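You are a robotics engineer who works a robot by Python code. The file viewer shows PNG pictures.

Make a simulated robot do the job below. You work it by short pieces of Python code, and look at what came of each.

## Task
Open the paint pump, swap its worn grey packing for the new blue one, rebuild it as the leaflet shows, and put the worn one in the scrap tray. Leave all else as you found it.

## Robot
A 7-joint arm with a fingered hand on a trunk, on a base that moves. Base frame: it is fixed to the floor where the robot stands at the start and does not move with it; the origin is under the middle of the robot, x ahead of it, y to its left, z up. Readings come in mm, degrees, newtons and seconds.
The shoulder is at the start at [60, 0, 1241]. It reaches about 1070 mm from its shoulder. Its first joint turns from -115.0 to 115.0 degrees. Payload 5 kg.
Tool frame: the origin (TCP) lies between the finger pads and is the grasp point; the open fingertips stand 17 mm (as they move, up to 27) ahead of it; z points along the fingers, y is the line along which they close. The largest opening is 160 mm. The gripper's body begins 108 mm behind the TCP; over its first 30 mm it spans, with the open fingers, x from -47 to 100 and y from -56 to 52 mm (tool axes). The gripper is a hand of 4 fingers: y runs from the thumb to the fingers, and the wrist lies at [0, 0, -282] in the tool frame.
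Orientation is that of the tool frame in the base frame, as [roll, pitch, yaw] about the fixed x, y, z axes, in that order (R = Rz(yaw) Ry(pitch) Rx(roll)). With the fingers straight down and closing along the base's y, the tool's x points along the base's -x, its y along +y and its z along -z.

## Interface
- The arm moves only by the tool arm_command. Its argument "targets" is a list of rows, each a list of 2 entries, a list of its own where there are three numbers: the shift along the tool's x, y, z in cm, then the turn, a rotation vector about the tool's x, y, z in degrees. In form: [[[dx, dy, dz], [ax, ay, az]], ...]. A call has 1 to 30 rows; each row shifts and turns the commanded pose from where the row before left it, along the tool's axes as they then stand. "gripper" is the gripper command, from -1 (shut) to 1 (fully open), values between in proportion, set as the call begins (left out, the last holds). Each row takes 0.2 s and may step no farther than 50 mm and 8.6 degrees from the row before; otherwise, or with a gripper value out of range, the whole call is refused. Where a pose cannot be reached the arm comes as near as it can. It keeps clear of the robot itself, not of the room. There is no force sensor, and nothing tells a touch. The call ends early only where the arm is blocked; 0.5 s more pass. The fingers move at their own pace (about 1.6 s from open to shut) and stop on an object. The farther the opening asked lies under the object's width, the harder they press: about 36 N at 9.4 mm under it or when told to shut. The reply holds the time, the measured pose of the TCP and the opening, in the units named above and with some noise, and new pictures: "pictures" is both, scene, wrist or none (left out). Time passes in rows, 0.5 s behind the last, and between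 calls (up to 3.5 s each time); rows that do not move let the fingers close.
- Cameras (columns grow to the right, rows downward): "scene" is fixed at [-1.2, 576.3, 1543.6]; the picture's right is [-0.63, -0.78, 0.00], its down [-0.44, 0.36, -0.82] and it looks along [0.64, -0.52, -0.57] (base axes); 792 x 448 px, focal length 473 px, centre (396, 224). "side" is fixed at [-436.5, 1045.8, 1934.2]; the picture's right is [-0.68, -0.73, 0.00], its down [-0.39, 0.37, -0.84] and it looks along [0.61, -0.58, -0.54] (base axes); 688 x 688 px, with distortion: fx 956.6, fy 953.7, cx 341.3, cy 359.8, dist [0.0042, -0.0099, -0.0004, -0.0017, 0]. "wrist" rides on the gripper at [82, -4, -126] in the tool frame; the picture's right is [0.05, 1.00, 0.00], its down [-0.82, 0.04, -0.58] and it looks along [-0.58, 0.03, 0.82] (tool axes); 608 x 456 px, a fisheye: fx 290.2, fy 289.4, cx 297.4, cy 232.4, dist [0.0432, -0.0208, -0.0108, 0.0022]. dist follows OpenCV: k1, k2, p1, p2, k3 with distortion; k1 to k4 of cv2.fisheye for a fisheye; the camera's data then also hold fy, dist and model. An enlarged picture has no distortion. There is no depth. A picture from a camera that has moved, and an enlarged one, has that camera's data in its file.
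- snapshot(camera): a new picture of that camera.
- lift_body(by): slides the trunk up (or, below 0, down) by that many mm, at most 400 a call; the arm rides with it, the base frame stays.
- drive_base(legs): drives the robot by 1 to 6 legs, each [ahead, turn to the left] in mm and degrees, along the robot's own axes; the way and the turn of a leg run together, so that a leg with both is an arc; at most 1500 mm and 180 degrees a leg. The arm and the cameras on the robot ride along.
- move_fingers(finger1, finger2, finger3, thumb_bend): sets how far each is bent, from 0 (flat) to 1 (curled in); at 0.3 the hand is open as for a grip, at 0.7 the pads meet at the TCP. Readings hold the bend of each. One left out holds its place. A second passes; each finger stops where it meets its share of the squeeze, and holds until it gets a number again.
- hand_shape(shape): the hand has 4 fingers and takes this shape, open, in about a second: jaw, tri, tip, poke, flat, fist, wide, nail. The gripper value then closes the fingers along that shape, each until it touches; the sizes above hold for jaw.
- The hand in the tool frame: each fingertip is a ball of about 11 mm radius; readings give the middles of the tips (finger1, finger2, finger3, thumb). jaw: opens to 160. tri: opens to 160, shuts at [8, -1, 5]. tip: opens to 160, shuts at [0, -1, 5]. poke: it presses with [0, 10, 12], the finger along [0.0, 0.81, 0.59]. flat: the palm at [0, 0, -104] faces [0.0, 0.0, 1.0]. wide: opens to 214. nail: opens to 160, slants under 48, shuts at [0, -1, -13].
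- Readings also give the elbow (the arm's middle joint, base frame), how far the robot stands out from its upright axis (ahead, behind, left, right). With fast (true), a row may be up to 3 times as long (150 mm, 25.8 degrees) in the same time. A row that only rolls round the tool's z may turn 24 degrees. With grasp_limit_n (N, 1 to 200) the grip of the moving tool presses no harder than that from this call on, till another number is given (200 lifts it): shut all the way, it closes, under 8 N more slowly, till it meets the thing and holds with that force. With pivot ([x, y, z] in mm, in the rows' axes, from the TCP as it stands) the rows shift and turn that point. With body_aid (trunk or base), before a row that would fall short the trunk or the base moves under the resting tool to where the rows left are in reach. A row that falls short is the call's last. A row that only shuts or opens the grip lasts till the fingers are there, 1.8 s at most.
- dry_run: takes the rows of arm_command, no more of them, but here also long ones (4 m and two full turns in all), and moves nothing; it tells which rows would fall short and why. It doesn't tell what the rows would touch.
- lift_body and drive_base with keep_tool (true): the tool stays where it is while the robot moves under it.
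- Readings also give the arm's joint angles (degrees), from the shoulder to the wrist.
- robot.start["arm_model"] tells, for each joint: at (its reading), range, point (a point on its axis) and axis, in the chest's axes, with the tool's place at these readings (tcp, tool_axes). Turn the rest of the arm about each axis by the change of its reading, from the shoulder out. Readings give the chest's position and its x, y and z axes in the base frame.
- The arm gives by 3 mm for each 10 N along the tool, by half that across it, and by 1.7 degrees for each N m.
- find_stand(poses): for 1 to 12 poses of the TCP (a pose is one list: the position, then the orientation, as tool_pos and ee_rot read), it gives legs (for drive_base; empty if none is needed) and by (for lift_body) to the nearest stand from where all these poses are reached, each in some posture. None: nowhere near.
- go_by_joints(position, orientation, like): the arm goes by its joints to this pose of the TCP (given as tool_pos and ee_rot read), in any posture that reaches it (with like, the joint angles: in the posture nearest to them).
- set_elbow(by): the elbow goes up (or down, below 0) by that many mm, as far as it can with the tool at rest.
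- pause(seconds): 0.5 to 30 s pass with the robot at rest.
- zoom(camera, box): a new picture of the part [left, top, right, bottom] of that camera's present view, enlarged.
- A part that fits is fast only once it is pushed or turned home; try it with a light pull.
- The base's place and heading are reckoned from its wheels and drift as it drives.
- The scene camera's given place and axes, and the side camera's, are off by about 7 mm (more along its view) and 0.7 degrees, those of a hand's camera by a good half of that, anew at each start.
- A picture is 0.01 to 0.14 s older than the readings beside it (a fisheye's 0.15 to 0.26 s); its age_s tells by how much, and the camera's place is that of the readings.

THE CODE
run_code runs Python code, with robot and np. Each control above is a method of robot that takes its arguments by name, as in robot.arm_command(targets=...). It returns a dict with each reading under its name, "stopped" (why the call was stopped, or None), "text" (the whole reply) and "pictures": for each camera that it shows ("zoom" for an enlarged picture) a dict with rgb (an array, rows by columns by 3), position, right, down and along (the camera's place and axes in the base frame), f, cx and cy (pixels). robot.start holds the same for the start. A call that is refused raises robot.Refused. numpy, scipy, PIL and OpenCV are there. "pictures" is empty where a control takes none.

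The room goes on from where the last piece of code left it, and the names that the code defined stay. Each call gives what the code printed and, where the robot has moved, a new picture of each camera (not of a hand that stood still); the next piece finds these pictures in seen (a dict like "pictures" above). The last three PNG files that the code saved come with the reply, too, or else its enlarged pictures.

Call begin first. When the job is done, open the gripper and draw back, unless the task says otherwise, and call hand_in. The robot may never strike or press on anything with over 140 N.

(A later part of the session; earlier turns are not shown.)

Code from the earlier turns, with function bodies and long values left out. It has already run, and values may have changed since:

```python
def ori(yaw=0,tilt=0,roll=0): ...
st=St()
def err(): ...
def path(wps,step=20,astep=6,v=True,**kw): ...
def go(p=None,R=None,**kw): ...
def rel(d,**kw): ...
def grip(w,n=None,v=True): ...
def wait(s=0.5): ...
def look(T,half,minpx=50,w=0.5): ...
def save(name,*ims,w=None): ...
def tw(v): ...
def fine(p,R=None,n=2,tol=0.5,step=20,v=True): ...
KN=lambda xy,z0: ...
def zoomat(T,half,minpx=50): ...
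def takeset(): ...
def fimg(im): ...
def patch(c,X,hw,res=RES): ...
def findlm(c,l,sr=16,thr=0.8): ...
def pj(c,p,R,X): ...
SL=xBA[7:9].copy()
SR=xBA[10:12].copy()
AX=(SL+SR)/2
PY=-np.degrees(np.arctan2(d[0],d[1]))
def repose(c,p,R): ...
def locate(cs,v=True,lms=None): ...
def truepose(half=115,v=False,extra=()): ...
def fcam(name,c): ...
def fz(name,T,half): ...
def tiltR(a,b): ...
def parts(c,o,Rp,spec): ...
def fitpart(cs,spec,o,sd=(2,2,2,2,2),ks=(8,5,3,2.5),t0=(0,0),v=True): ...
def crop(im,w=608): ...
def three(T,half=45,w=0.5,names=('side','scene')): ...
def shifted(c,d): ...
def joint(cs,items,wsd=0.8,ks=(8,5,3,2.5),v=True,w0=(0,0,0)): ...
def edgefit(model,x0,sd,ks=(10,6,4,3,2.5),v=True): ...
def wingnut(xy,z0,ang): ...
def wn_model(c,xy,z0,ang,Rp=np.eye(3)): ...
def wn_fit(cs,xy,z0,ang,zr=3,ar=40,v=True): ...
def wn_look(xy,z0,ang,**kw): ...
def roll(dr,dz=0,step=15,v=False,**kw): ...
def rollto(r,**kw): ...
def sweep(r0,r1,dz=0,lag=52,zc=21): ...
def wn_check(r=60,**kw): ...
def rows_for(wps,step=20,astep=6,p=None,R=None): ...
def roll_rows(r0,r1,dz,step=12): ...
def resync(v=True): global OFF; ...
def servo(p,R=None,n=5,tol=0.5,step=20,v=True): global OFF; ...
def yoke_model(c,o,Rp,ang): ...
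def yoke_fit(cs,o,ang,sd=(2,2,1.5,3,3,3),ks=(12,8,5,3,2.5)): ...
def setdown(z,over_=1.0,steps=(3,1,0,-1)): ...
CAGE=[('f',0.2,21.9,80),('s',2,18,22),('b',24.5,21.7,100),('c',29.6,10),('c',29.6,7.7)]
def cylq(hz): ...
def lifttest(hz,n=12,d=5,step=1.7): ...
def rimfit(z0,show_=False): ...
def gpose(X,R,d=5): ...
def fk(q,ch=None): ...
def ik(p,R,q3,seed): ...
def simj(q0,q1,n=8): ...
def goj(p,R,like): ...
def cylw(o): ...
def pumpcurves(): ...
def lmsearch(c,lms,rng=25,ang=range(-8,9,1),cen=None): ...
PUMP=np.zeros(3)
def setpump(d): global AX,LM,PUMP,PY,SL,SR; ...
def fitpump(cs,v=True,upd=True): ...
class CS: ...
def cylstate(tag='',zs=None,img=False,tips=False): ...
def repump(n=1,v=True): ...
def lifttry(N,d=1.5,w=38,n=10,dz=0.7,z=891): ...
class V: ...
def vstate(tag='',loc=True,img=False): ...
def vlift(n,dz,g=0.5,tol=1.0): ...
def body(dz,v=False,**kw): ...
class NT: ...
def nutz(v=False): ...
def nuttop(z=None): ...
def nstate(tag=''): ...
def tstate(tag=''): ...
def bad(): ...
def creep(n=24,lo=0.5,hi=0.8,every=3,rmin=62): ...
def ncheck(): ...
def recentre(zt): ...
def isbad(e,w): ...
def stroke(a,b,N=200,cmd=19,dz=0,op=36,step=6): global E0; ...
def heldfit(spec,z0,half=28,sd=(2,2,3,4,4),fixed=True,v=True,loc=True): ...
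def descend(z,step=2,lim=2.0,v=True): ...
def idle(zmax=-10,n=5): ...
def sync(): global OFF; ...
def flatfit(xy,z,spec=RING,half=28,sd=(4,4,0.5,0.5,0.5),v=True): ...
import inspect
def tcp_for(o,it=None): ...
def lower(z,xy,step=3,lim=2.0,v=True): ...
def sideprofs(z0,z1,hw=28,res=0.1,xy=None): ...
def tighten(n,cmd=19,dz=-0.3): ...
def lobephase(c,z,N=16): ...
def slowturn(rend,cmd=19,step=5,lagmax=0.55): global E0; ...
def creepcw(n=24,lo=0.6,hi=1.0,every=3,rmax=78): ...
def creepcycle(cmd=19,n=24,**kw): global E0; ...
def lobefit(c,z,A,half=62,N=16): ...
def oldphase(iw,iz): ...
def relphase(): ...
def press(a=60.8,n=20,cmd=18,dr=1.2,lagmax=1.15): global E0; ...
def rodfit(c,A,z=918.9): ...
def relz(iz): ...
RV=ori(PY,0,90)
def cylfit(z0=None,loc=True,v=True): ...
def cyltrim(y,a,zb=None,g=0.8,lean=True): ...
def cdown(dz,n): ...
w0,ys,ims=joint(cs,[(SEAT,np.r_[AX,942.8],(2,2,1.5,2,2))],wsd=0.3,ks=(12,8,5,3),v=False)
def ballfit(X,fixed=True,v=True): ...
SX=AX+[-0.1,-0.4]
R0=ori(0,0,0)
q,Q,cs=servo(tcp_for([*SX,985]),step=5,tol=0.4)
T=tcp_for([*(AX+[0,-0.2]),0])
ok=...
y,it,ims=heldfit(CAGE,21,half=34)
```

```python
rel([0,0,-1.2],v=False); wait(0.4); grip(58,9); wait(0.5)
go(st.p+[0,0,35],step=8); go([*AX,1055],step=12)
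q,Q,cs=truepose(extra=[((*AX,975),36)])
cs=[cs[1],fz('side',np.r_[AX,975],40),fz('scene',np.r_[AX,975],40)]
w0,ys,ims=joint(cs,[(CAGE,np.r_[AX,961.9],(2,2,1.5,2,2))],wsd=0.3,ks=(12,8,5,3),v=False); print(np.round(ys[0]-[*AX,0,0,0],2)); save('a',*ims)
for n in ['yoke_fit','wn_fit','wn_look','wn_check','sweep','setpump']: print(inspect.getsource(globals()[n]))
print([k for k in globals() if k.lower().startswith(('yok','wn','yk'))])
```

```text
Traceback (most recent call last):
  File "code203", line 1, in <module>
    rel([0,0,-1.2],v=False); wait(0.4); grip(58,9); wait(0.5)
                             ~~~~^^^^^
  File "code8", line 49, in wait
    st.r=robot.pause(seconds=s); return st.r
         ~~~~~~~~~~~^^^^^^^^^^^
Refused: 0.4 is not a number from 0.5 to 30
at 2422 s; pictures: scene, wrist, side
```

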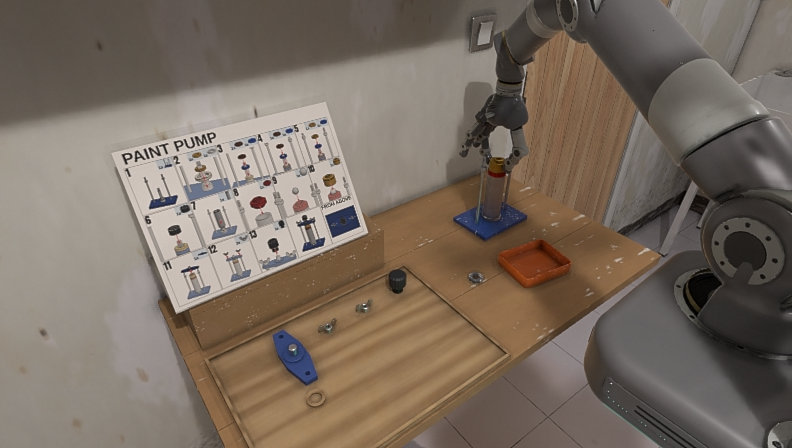

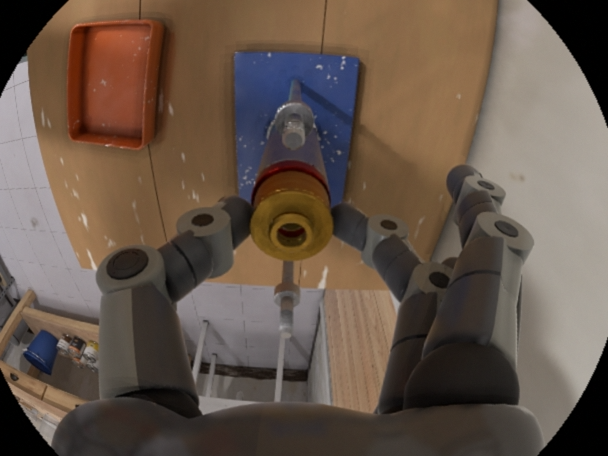

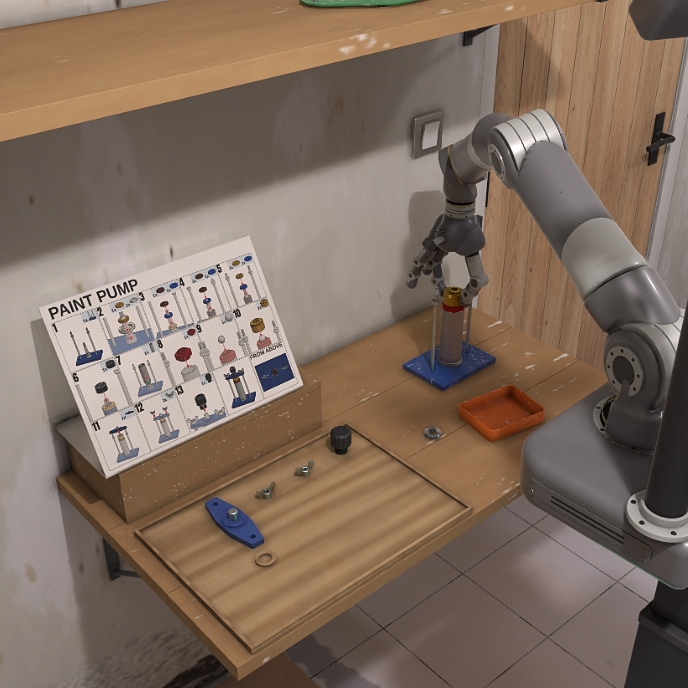

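```python
wait(0.5); grip(58,9); wait(0.5)
go(st.p+[0,0,35],step=8); go([*AX,1055],step=12)
q,Q,cs=truepose(extra=[((*AX,975),36)])
cs=[cs[1],fz('side',np.r_[AX,975],40),fz('scene',np.r_[AX,975],40)]
w0,ys,ims=joint(cs,[(CAGE,np.r_[AX,961.9],(2,2,1.5,2,2))],wsd=0.3,ks=(12,8,5,3),v=False); print(np.round(ys[0]-[*AX,0,0,0],2)); save('a',*ims)
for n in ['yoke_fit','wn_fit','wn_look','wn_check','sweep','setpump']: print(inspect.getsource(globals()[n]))
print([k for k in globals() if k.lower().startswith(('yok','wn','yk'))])
```

```text
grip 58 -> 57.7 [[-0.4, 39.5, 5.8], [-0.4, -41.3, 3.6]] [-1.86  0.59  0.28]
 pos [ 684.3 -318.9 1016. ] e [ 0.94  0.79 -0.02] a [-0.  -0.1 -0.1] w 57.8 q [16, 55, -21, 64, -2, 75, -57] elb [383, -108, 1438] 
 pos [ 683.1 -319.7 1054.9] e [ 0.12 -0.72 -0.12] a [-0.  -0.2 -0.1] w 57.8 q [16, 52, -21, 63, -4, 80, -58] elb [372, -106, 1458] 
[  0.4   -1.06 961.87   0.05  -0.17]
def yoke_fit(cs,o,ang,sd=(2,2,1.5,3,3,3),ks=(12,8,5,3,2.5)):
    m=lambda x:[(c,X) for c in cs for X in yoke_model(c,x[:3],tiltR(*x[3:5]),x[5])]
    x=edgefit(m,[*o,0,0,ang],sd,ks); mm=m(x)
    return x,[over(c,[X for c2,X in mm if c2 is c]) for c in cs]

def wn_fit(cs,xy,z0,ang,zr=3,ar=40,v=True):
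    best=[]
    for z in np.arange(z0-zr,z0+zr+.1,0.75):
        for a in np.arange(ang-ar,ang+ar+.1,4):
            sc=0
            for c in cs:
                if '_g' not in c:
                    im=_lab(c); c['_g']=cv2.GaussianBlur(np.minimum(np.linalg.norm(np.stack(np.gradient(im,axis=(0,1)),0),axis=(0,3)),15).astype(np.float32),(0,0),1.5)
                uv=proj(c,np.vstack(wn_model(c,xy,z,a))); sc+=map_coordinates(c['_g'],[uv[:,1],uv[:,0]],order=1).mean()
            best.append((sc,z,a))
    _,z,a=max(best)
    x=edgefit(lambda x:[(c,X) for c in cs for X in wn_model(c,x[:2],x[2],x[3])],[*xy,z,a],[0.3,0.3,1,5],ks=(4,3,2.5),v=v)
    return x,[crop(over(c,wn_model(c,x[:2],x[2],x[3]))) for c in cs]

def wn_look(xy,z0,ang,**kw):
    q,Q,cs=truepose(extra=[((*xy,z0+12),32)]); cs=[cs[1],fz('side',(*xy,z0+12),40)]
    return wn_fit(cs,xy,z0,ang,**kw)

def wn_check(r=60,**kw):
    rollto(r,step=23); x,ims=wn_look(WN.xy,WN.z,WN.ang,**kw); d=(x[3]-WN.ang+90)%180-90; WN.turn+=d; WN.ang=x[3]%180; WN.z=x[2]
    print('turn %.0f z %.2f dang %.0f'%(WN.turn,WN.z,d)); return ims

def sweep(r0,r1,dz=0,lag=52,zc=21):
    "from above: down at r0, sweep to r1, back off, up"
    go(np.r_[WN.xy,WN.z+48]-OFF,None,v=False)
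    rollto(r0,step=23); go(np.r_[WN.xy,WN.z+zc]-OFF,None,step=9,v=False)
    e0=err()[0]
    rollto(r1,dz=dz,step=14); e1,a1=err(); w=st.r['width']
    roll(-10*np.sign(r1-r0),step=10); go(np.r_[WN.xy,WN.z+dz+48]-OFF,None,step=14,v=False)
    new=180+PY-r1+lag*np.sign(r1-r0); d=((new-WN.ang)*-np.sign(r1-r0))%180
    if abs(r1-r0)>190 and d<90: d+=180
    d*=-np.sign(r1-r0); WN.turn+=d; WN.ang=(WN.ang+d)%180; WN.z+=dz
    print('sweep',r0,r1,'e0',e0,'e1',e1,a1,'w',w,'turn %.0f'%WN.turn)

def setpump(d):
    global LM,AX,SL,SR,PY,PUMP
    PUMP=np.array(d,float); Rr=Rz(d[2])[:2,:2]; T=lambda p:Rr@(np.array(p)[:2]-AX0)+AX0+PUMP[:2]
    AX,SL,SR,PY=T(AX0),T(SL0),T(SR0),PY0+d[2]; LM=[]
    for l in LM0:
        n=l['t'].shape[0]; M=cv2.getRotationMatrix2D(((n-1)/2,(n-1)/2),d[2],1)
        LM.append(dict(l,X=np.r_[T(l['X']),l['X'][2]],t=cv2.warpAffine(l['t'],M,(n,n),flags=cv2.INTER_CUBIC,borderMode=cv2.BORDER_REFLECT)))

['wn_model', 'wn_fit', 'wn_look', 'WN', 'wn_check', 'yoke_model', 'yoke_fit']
at 2428 s; pictures: scene, wrist, side, a.png
```

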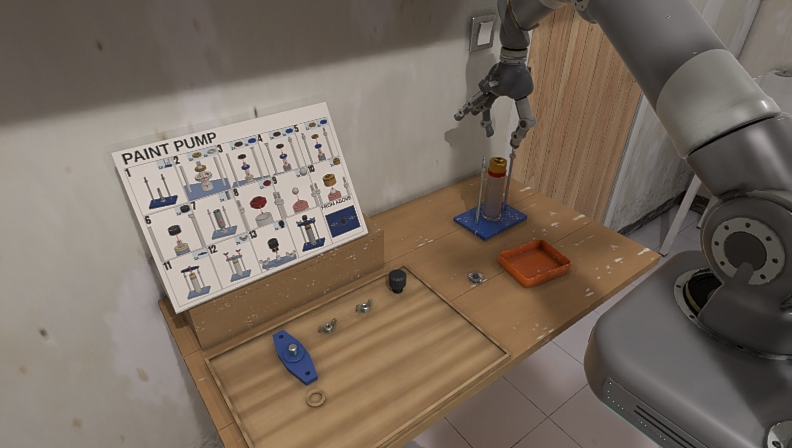

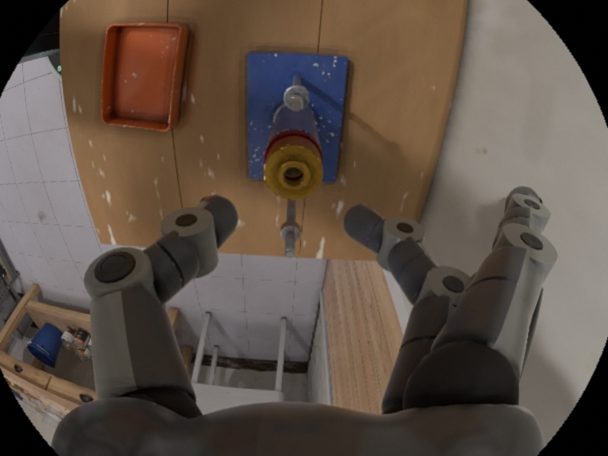

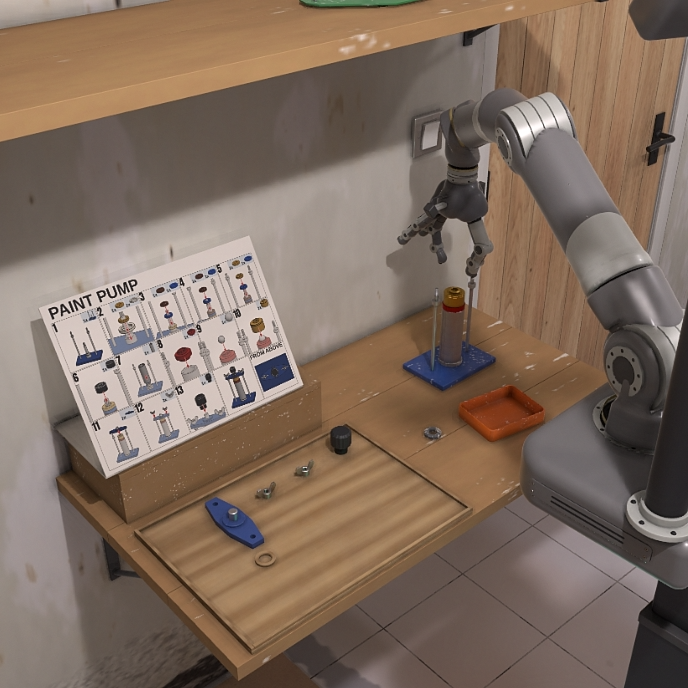

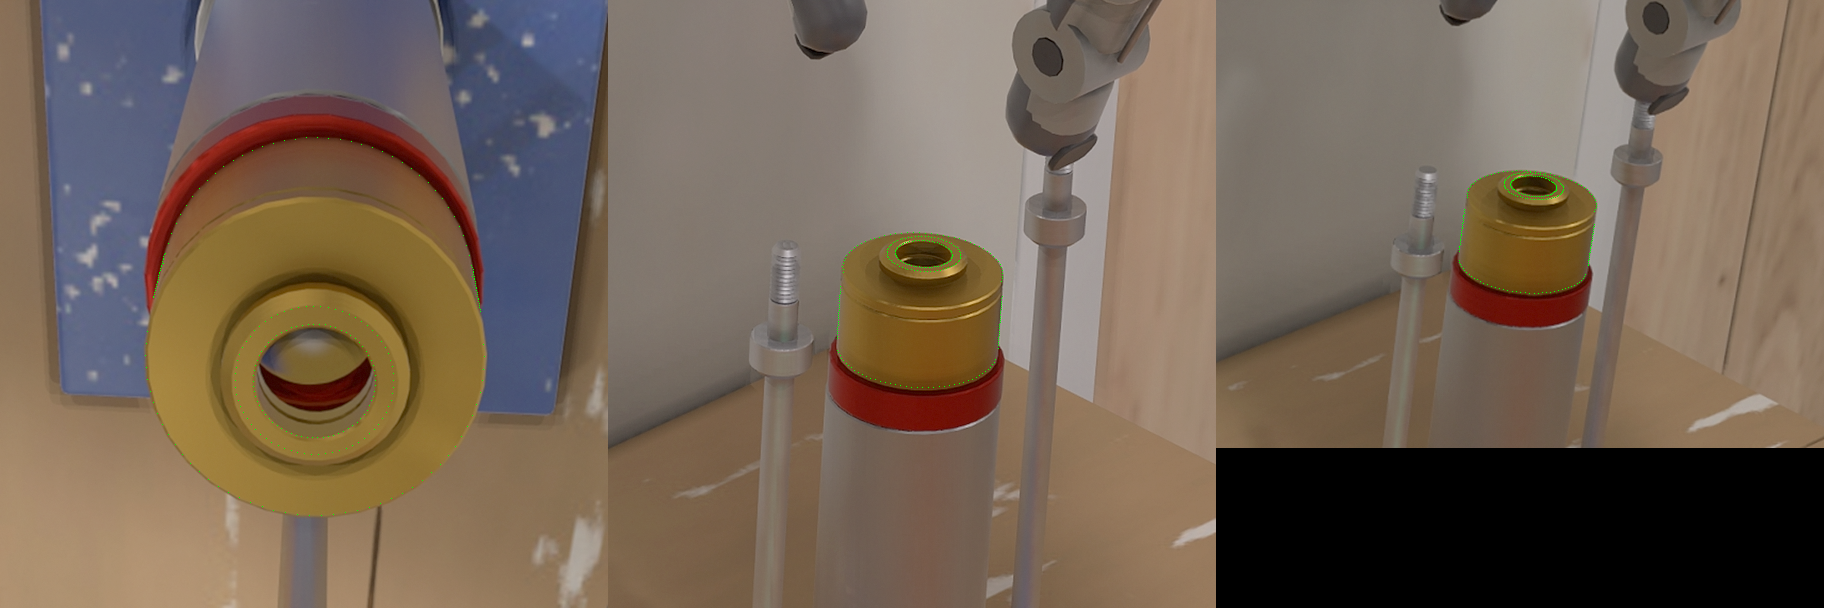

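```python
grip(34,5)
YK=np.array([597.,340.])
path([([570,-250,1045],None),([520,0,980],ori(0,0,40)),([570,300,930],R0),([*YK,890],R0)],step=25); st.roll=0
c=look((*YK,818),85); x,ims=yoke_fit([c],[*YK,807.8],-3,sd=(3,3,0.5,0.3,0.3,4),ks=(20,12,8,5,3)); save('a',*ims)
print(c['tR'].T@(x[:3]-c['tp']))
```

```text
grip 34 -> 33.7 [[0.0, 25.2, 5.0], [-0.1, -27.3, 3.8]] [ 0.02 -0.92 -0.32]
 pos [596.4 339.  890.1] e [-0.65 -0.97  0.08] a [-0.2  0.3 -0.1] w 33.3 q [-31, 55, 2, 82, -15, 50, -70] elb [350, 178, 1434] 
fit [596.62 337.59 808.41  -0.01  -0.26  -2.12] inl 156/375 med 1.22
[-0.55 -0.83 81.89]
at 2437 s; pictures: scene, wrist, side, a.png
```

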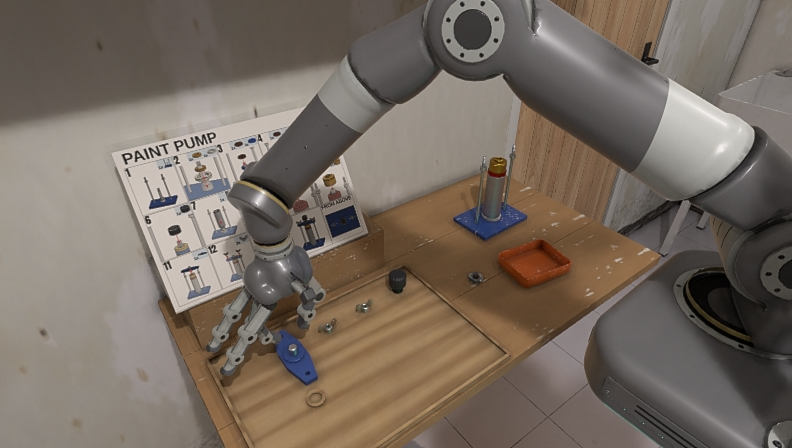

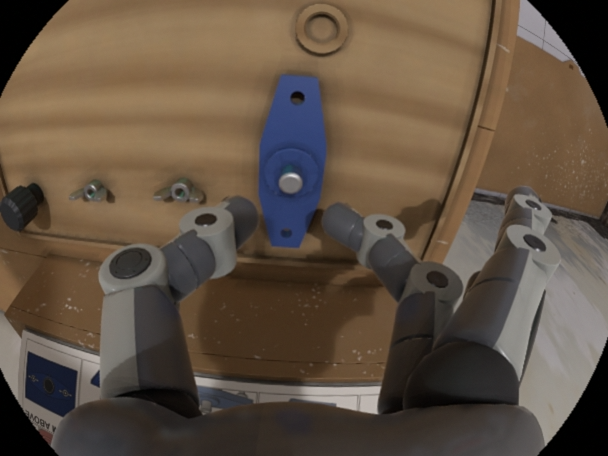

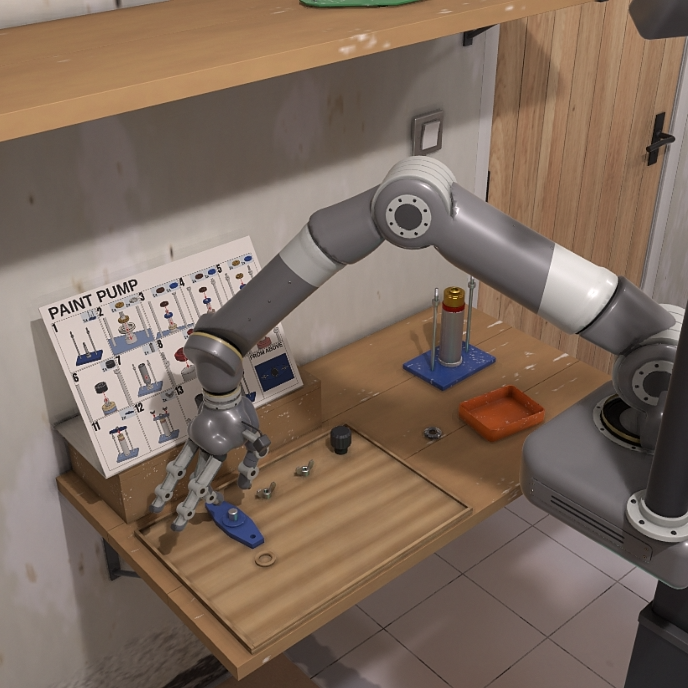

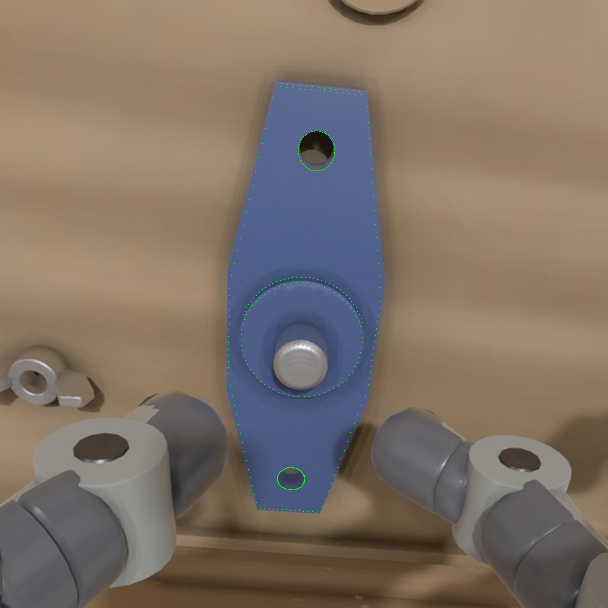

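```python
def yk(z0=32,loc=False,fixed=False,sd=(2,2,1.5,3,3,3),v=True):
    T=tw((0,0,z0-8))
    if loc: q,Q,cs=truepose(extra=[(T,85)]); c=cs[1]
    else: c=look(T,85); q,Q=c['tp'],c['tR']
    cs=[c]+([fz('side',T,80),fz('scene',T,80)] if fixed else [])
    ang=np.degrees(np.arctan2(-Q[1,0],-Q[0,0]))
    x,ims=yoke_fit(cs,q+Q@[0,0,z0],ang,sd=sd,ks=(16,10,6,4,3))
    it=Q.T@(x[:3]-q); a=tiltR(*x[3:5])[:,2]
    if v: print('yoke',np.round(x[:3],1),'ang %.1f'%x[5],'lean',np.round(np.degrees(a[:2]),1),'in tool',np.round(it,1),'dang %.1f'%(x[5]-ang),'w',st.r['width'])
    return x,it,a,[crop(i) for i in ims]
go(st.p+st.R@[-0.5,0,0]+[0,0,-42],ori(-2.1,0,0),step=10)
x,it,a,ims=yk(40,sd=(2,2,1.5,0.3,0.3,3))
rel(st.R@[it[0],it[1]+0.8,it[2]-32],step=3)
x,it,a,ims=yk(32,sd=(2,2,1.5,0.3,0.3,3))
if max(abs(it[0]),abs(it[1]+0.8),abs(it[2]-32))>0.5: rel(st.R@[it[0]*.8,(it[1]+0.8)*.8,(it[2]-32)*.8],v=False); x,it,a,ims=yk(32,sd=(2,2,1.5,0.3,0.3,3))
grip(18,5); grip(0,6); wait(0.5); grip(0,14); wait(0.5); print(st.r['width'],err())
rel([0,0,15],step=4); x,it,a,ims=yk(32); wait(1.0); x,it,a,ims=yk(32); save('a',*ims,fz('side',x[:3],80))
```

```text
pos [596.5 340.2 847.6] e [-1.05  0.24 -0.42] a [-0.09  0.3   0.1 ] w 33.3 q [-31, 60, 2, 80, -14, 47, -66] elb [363, 185, 1408] 
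fit [595.72 338.38 809.55   0.    -0.05  -2.01] inl 147/375 med 1.18
yoke [595.7 338.4 809.5] ang -2.0 lean [-0.1 -0. ] in tool [ 0.4 -1.5 38.5] dang -0.0 w 33.3
 pos [596.6 340.6 842.7] e [-0.52  1.33  1.18] a [0.01 0.3  0.1 ] w 33.3 q [-31, 60, 2, 80, -14, 46, -66] elb [364, 183, 1402] 
fit [596.26 339.5  810.62   0.     0.    -1.95] inl 168/375 med 0.99
yoke [596.3 339.5 810.6] ang -1.9 lean [ 0. -0.] in tool [ 0.2 -1.1 32.3] dang 0.1 w 33.3
grip 18 -> 18.9 [[-0.1, 16.5, 4.9], [0.3, -21.4, 3.7]] [-0.32  1.23  1.28]
grip 0 -> 17.5 [[0.6, 15.0, 4.7], [0.3, -20.0, 2.9]] [-0.22  1.43  0.68]
grip 0 -> 15.5 [[0.6, 15.0, 4.7], [-0.4, -18.8, 2.7]] [-0.22  1.43  0.88]
15.3 (array([-0.22,  1.43,  0.88]), array([0.01, 0.3 , 0.1 ]))
 pos [596.4 340.  857.4] e [-0.72  0.73  0.88] a [0.01 0.3  0.1 ] w 14.8 q [-31, 59, 2, 81, -14, 47, -67] elb [360, 182, 1411] 
fit [595.31 339.5  826.14   0.48   0.58  -1.86] inl 154/375 med 1.15
yoke [595.3 339.5 826.1] ang -1.9 lean [ 0.6 -0.5] in tool [ 0.9 -0.9 31.1] dang 0.1 w 14.8
fit [595.31 339.35 826.2    0.45   0.56  -1.87] inl 156/375 med 1.12
yoke [595.3 339.3 826.2] ang -1.9 lean [ 0.6 -0.4] in tool [ 0.9 -1.  31. ] dang 0.1 w 14.8
at 2447 s; pictures: scene, wrist, side, a.png
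```

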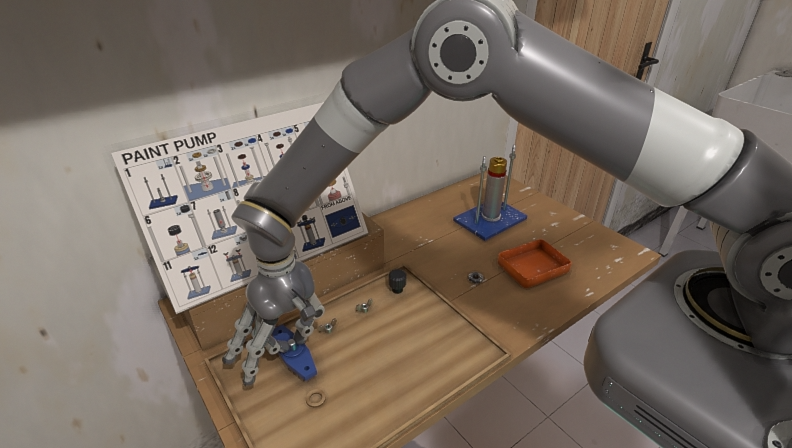

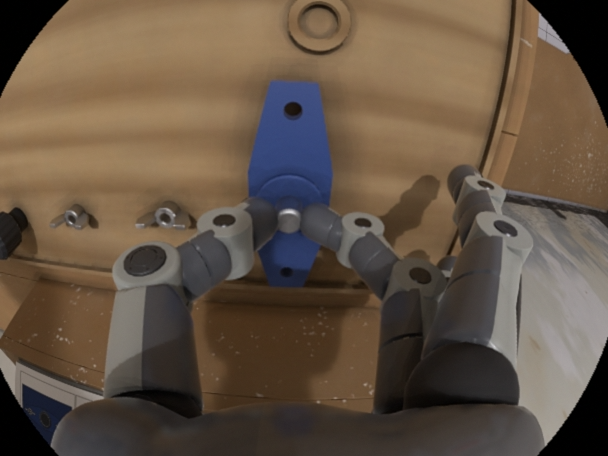

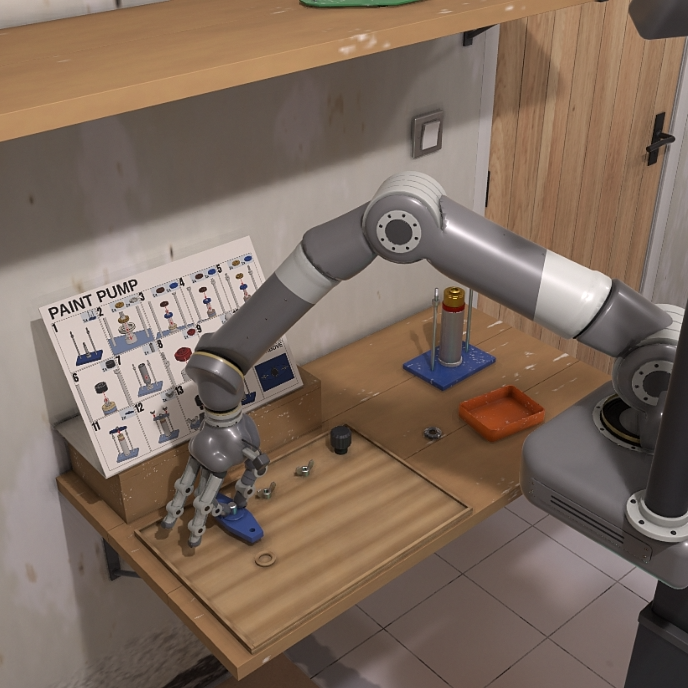

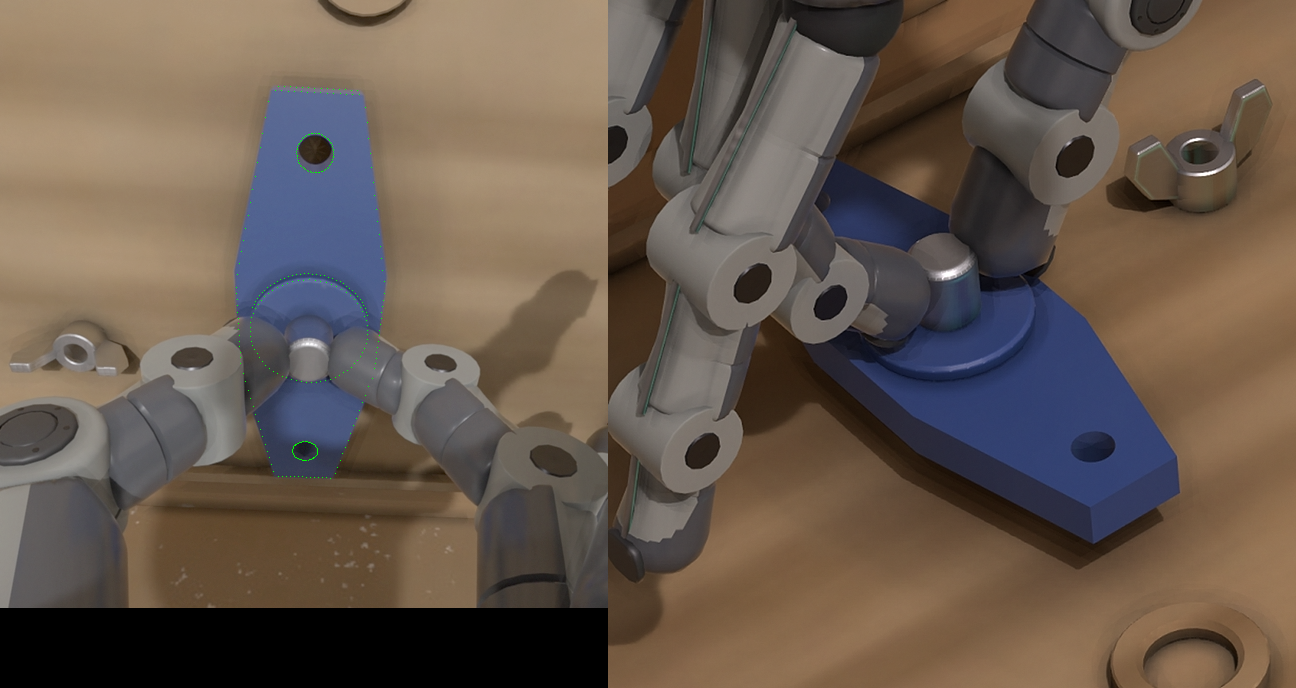

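```python
path([([585,335,900],None),([550,250,950],None),([510,0,1000],ori(0,0,40)),([570,-250,1065],RV),([*AX,1065],RV)],step=15,astep=4); st.roll=90
go([*AX,1053],step=6)
x,it,a,ims=yk(32,loc=True,fixed=True); print(x[:2]-AX,PY); save('a',*ims)
def studviews(z=1016):
    out=[]
    for S in (SL,SR): out.append(look((*S,z+10),16,minpx=38,w=0.5)['rgb'])
    return out
save('b',*studviews())
```

```text
pos [ 682.9 -317.8 1064.7] e [-0.08  1.13 -0.32] a [-0.2  0.1  0.1] w 14.8 q [16, 52, -22, 63, -5, 81, -59] elb [372, -101, 1457] 
 pos [ 683.9 -318.4 1052.6] e [ 0.92  0.53 -0.42] a [-0.2  0.1  0.1] w 14.8 q [16, 53, -22, 63, -4, 80, -58] elb [373, -102, 1454] 
fit [ 682.07 -318.16 1021.02   -0.3     0.61  -91.07] inl 552/1209 med 0.94
yoke [ 682.1 -318.2 1021. ] ang -91.1 lean [0.6 0.3] in tool [ 0.1 -1.5 32.2] dang -0.0 w 14.8
[-0.88  0.81] -1.2983642765193024
at 2462 s; pictures: scene, wrist, side, a.png, b.png
```

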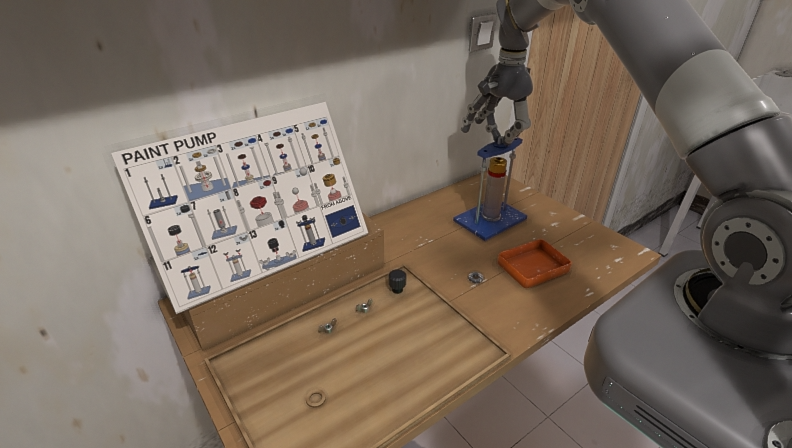

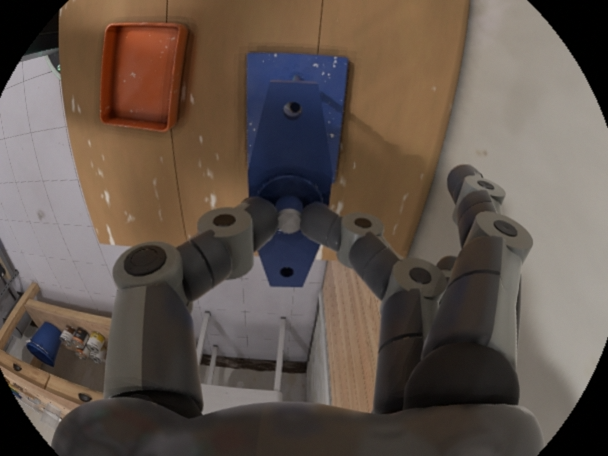

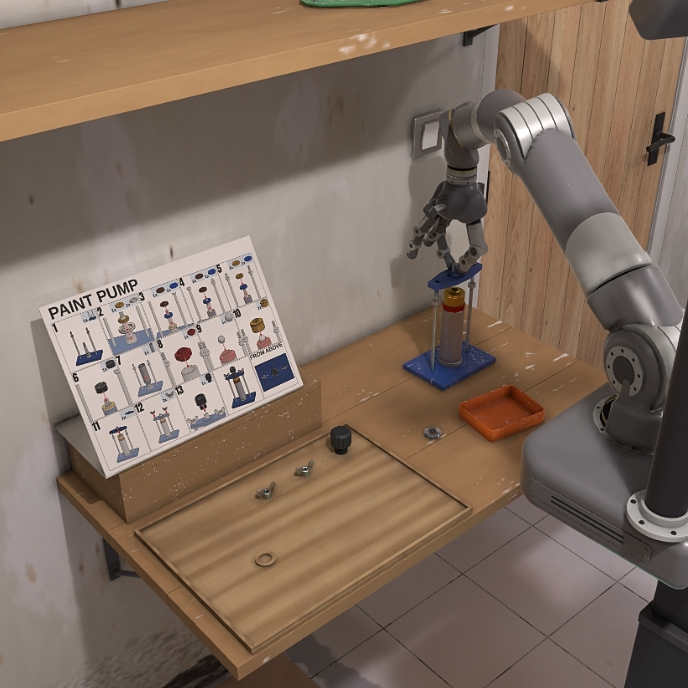

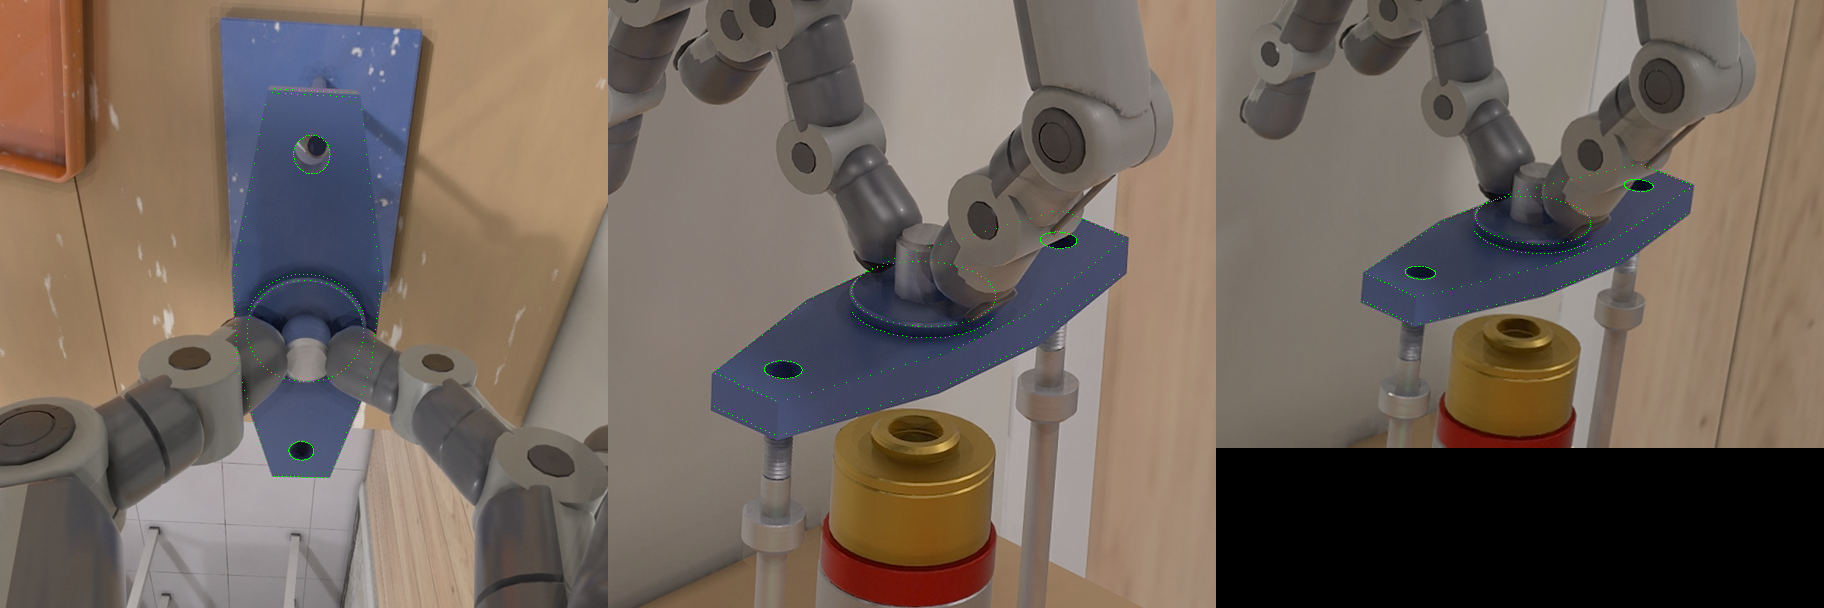

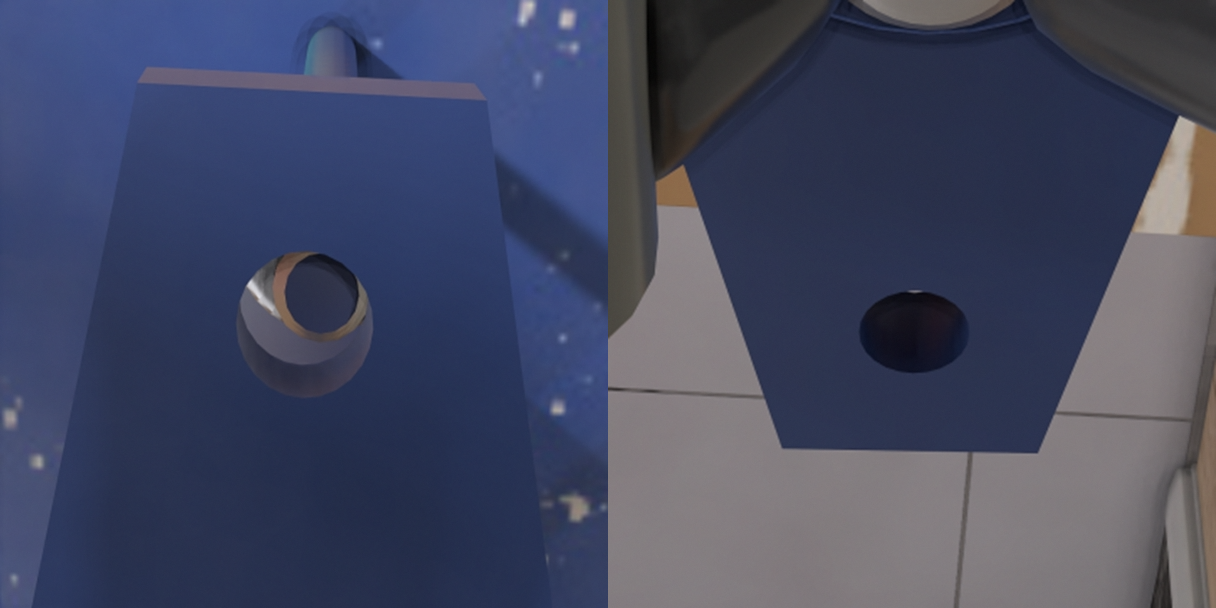

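```python
IT=it.copy(); rollto(90.2)
T=tcp_for([*AX,0]); q,Q,cs=servo([*T[:2],1049],step=3,tol=0.35)
x,it,a,ims=yk(32,loc=True,fixed=True); print(x[:2]-AX); IT=0.5*(IT+it); T=tcp_for([*AX,0])
ok=lower(1042,T,step=2.5,lim=1.6)
x,it,a,ims=yk(32,loc=True,fixed=True); print(x[:2]-AX); save('a',*ims); save('b',*studviews(1005))
```

```text
servo err [-0.09 -0.05 -0.12] OFF [0.7  0.62 0.53] it 2
fit [ 682.86 -319.18 1016.5    -0.3     0.44  -91.53] inl 557/1209 med 0.91
yoke [ 682.9 -319.2 1016.5] ang -91.5 lean [0.4 0.3] in tool [ 0.  -1.4 32.4] dang 0.0 w 14.8
[-0.09 -0.2 ]
down [  -0.3   -0.4 1046.2] [-0.3 -0.3 -0.1] [-0.09  0.2  -0.1 ] 0.0
down [  -0.4   -0.4 1044. ] [-0.4 -0.3  0.2] [-0.09  0.2  -0.1 ] 0.0
down [  -1.1   -0.4 1042. ] [-1.  -0.3  0.1] [-0.1  0.  -0.1] 0.0
fit [ 685.12 -316.82 1008.62    0.41    2.75  -89.74] inl 230/1209 med 1.42
yoke [ 685.1 -316.8 1008.6] ang -89.7 lean [ 2.7 -0.4] in tool [ 2.8  1.6 33.5] dang 1.8 w 0.0
[2.17 2.16]
at 2472 s; pictures: scene, wrist, side, a.png, b.png
```

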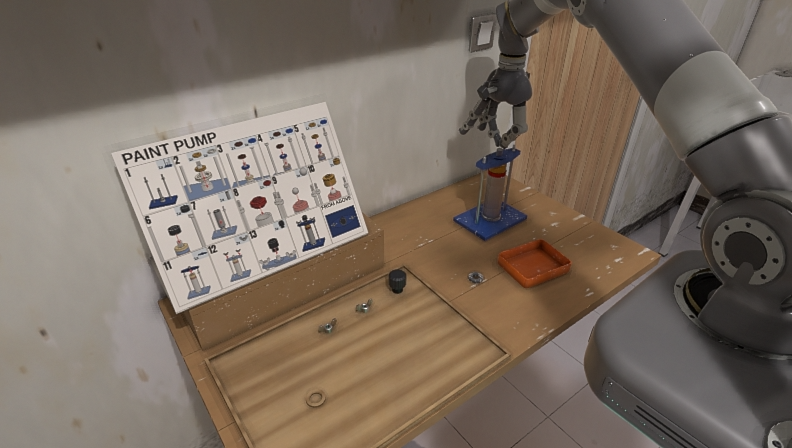

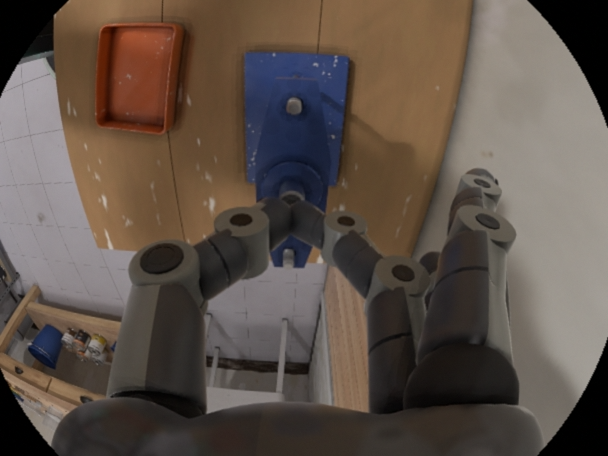

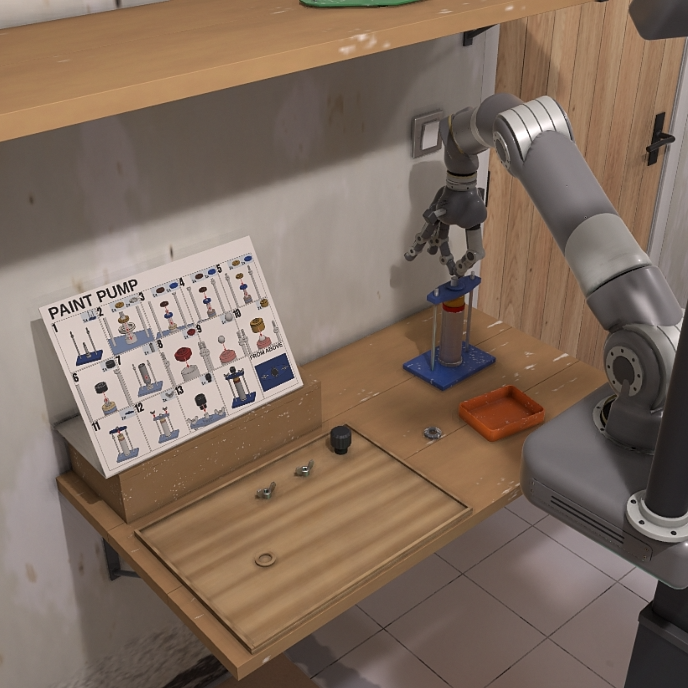

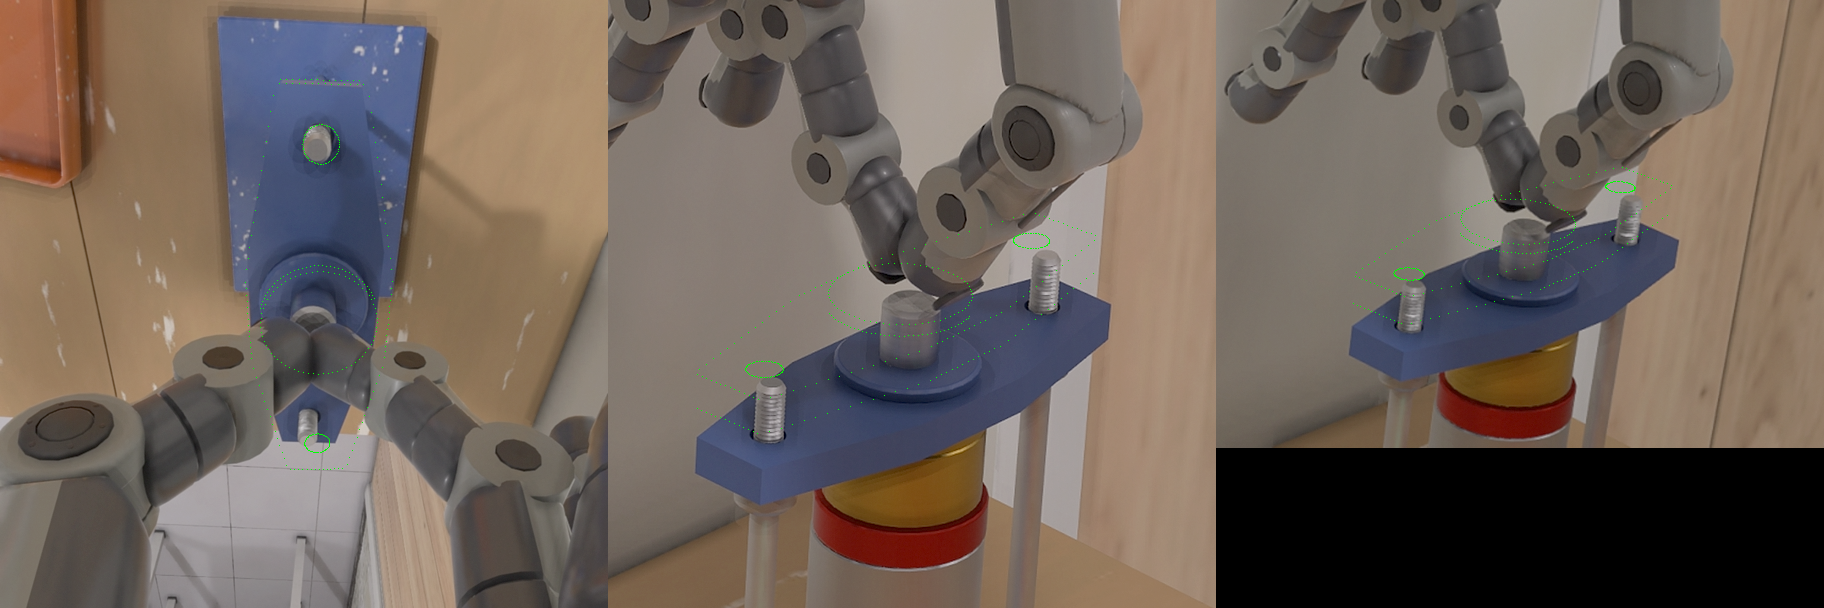

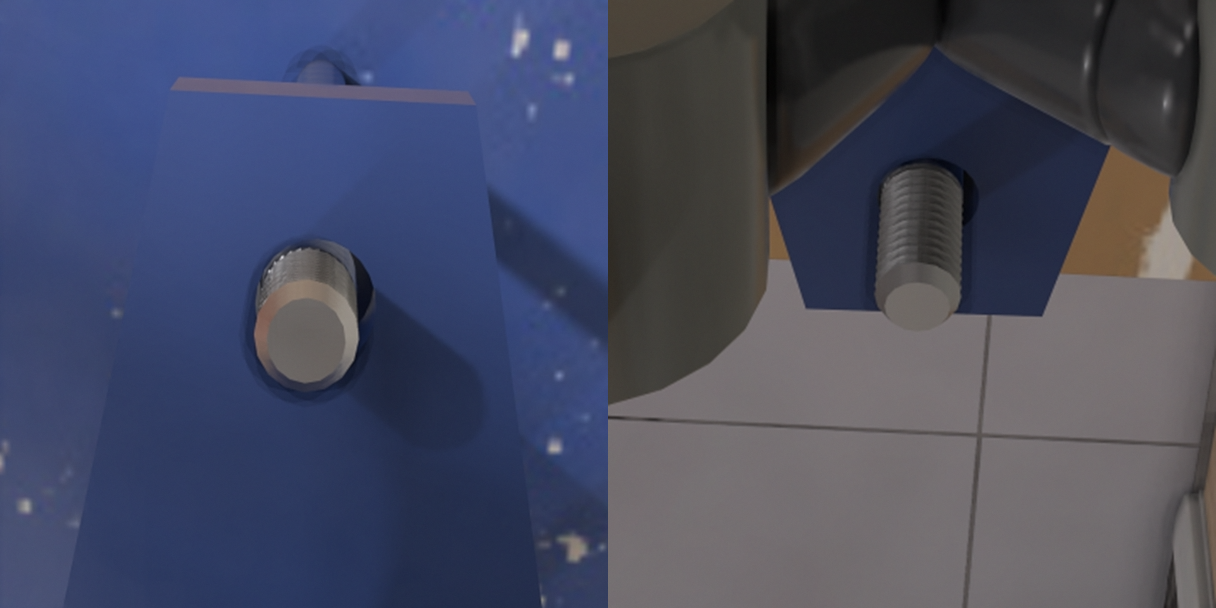

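```python
grip(34,7); go([*AX,1075],RV,step=10); st.roll=90
q,Q,cs=truepose(extra=[((*AX,999),85)])
x,ims=yoke_fit([cs[1],fz('side',(*AX,995),80),fz('scene',(*AX,995),80)],[*AX,989],PY-90,ks=(16,10,6,4,3)); print(np.round(x-[*AX,0,0,0,PY-90],2)); save('a',*[crop(i) for i in ims])
save('b',*sideprofs(935,1030,hw=60,res=0.14))
P0=PUMP.copy(); repump(2); setpump(P0)
```

```text
grip 34 -> 33.0 [[-0.2, 26.8, 6.3], [-0.2, -30.9, 3.6]] [ 0.04 -0.66  0.48]
 pos [ 683.7 -319.9 1076.3] e [ 0.72 -0.97  1.28] a [-0.2 -0.1 -0.3] w 33.1 q [16, 51, -22, 62, -6, 82, -58] elb [369, -102, 1460] 
fit [ 683.44 -319.82  988.54   -0.26   -1.1   -91.8 ] inl 469/1209 med 1.12
[  0.49  -0.84 988.54  -0.26  -1.1   -0.5 ]
pump [ 10.86 -23.48   1.21] n 44 res 0.05 tool dz [0.46 0.49]
at 2476 s; pictures: scene, wrist, side, a.png, b.png
```

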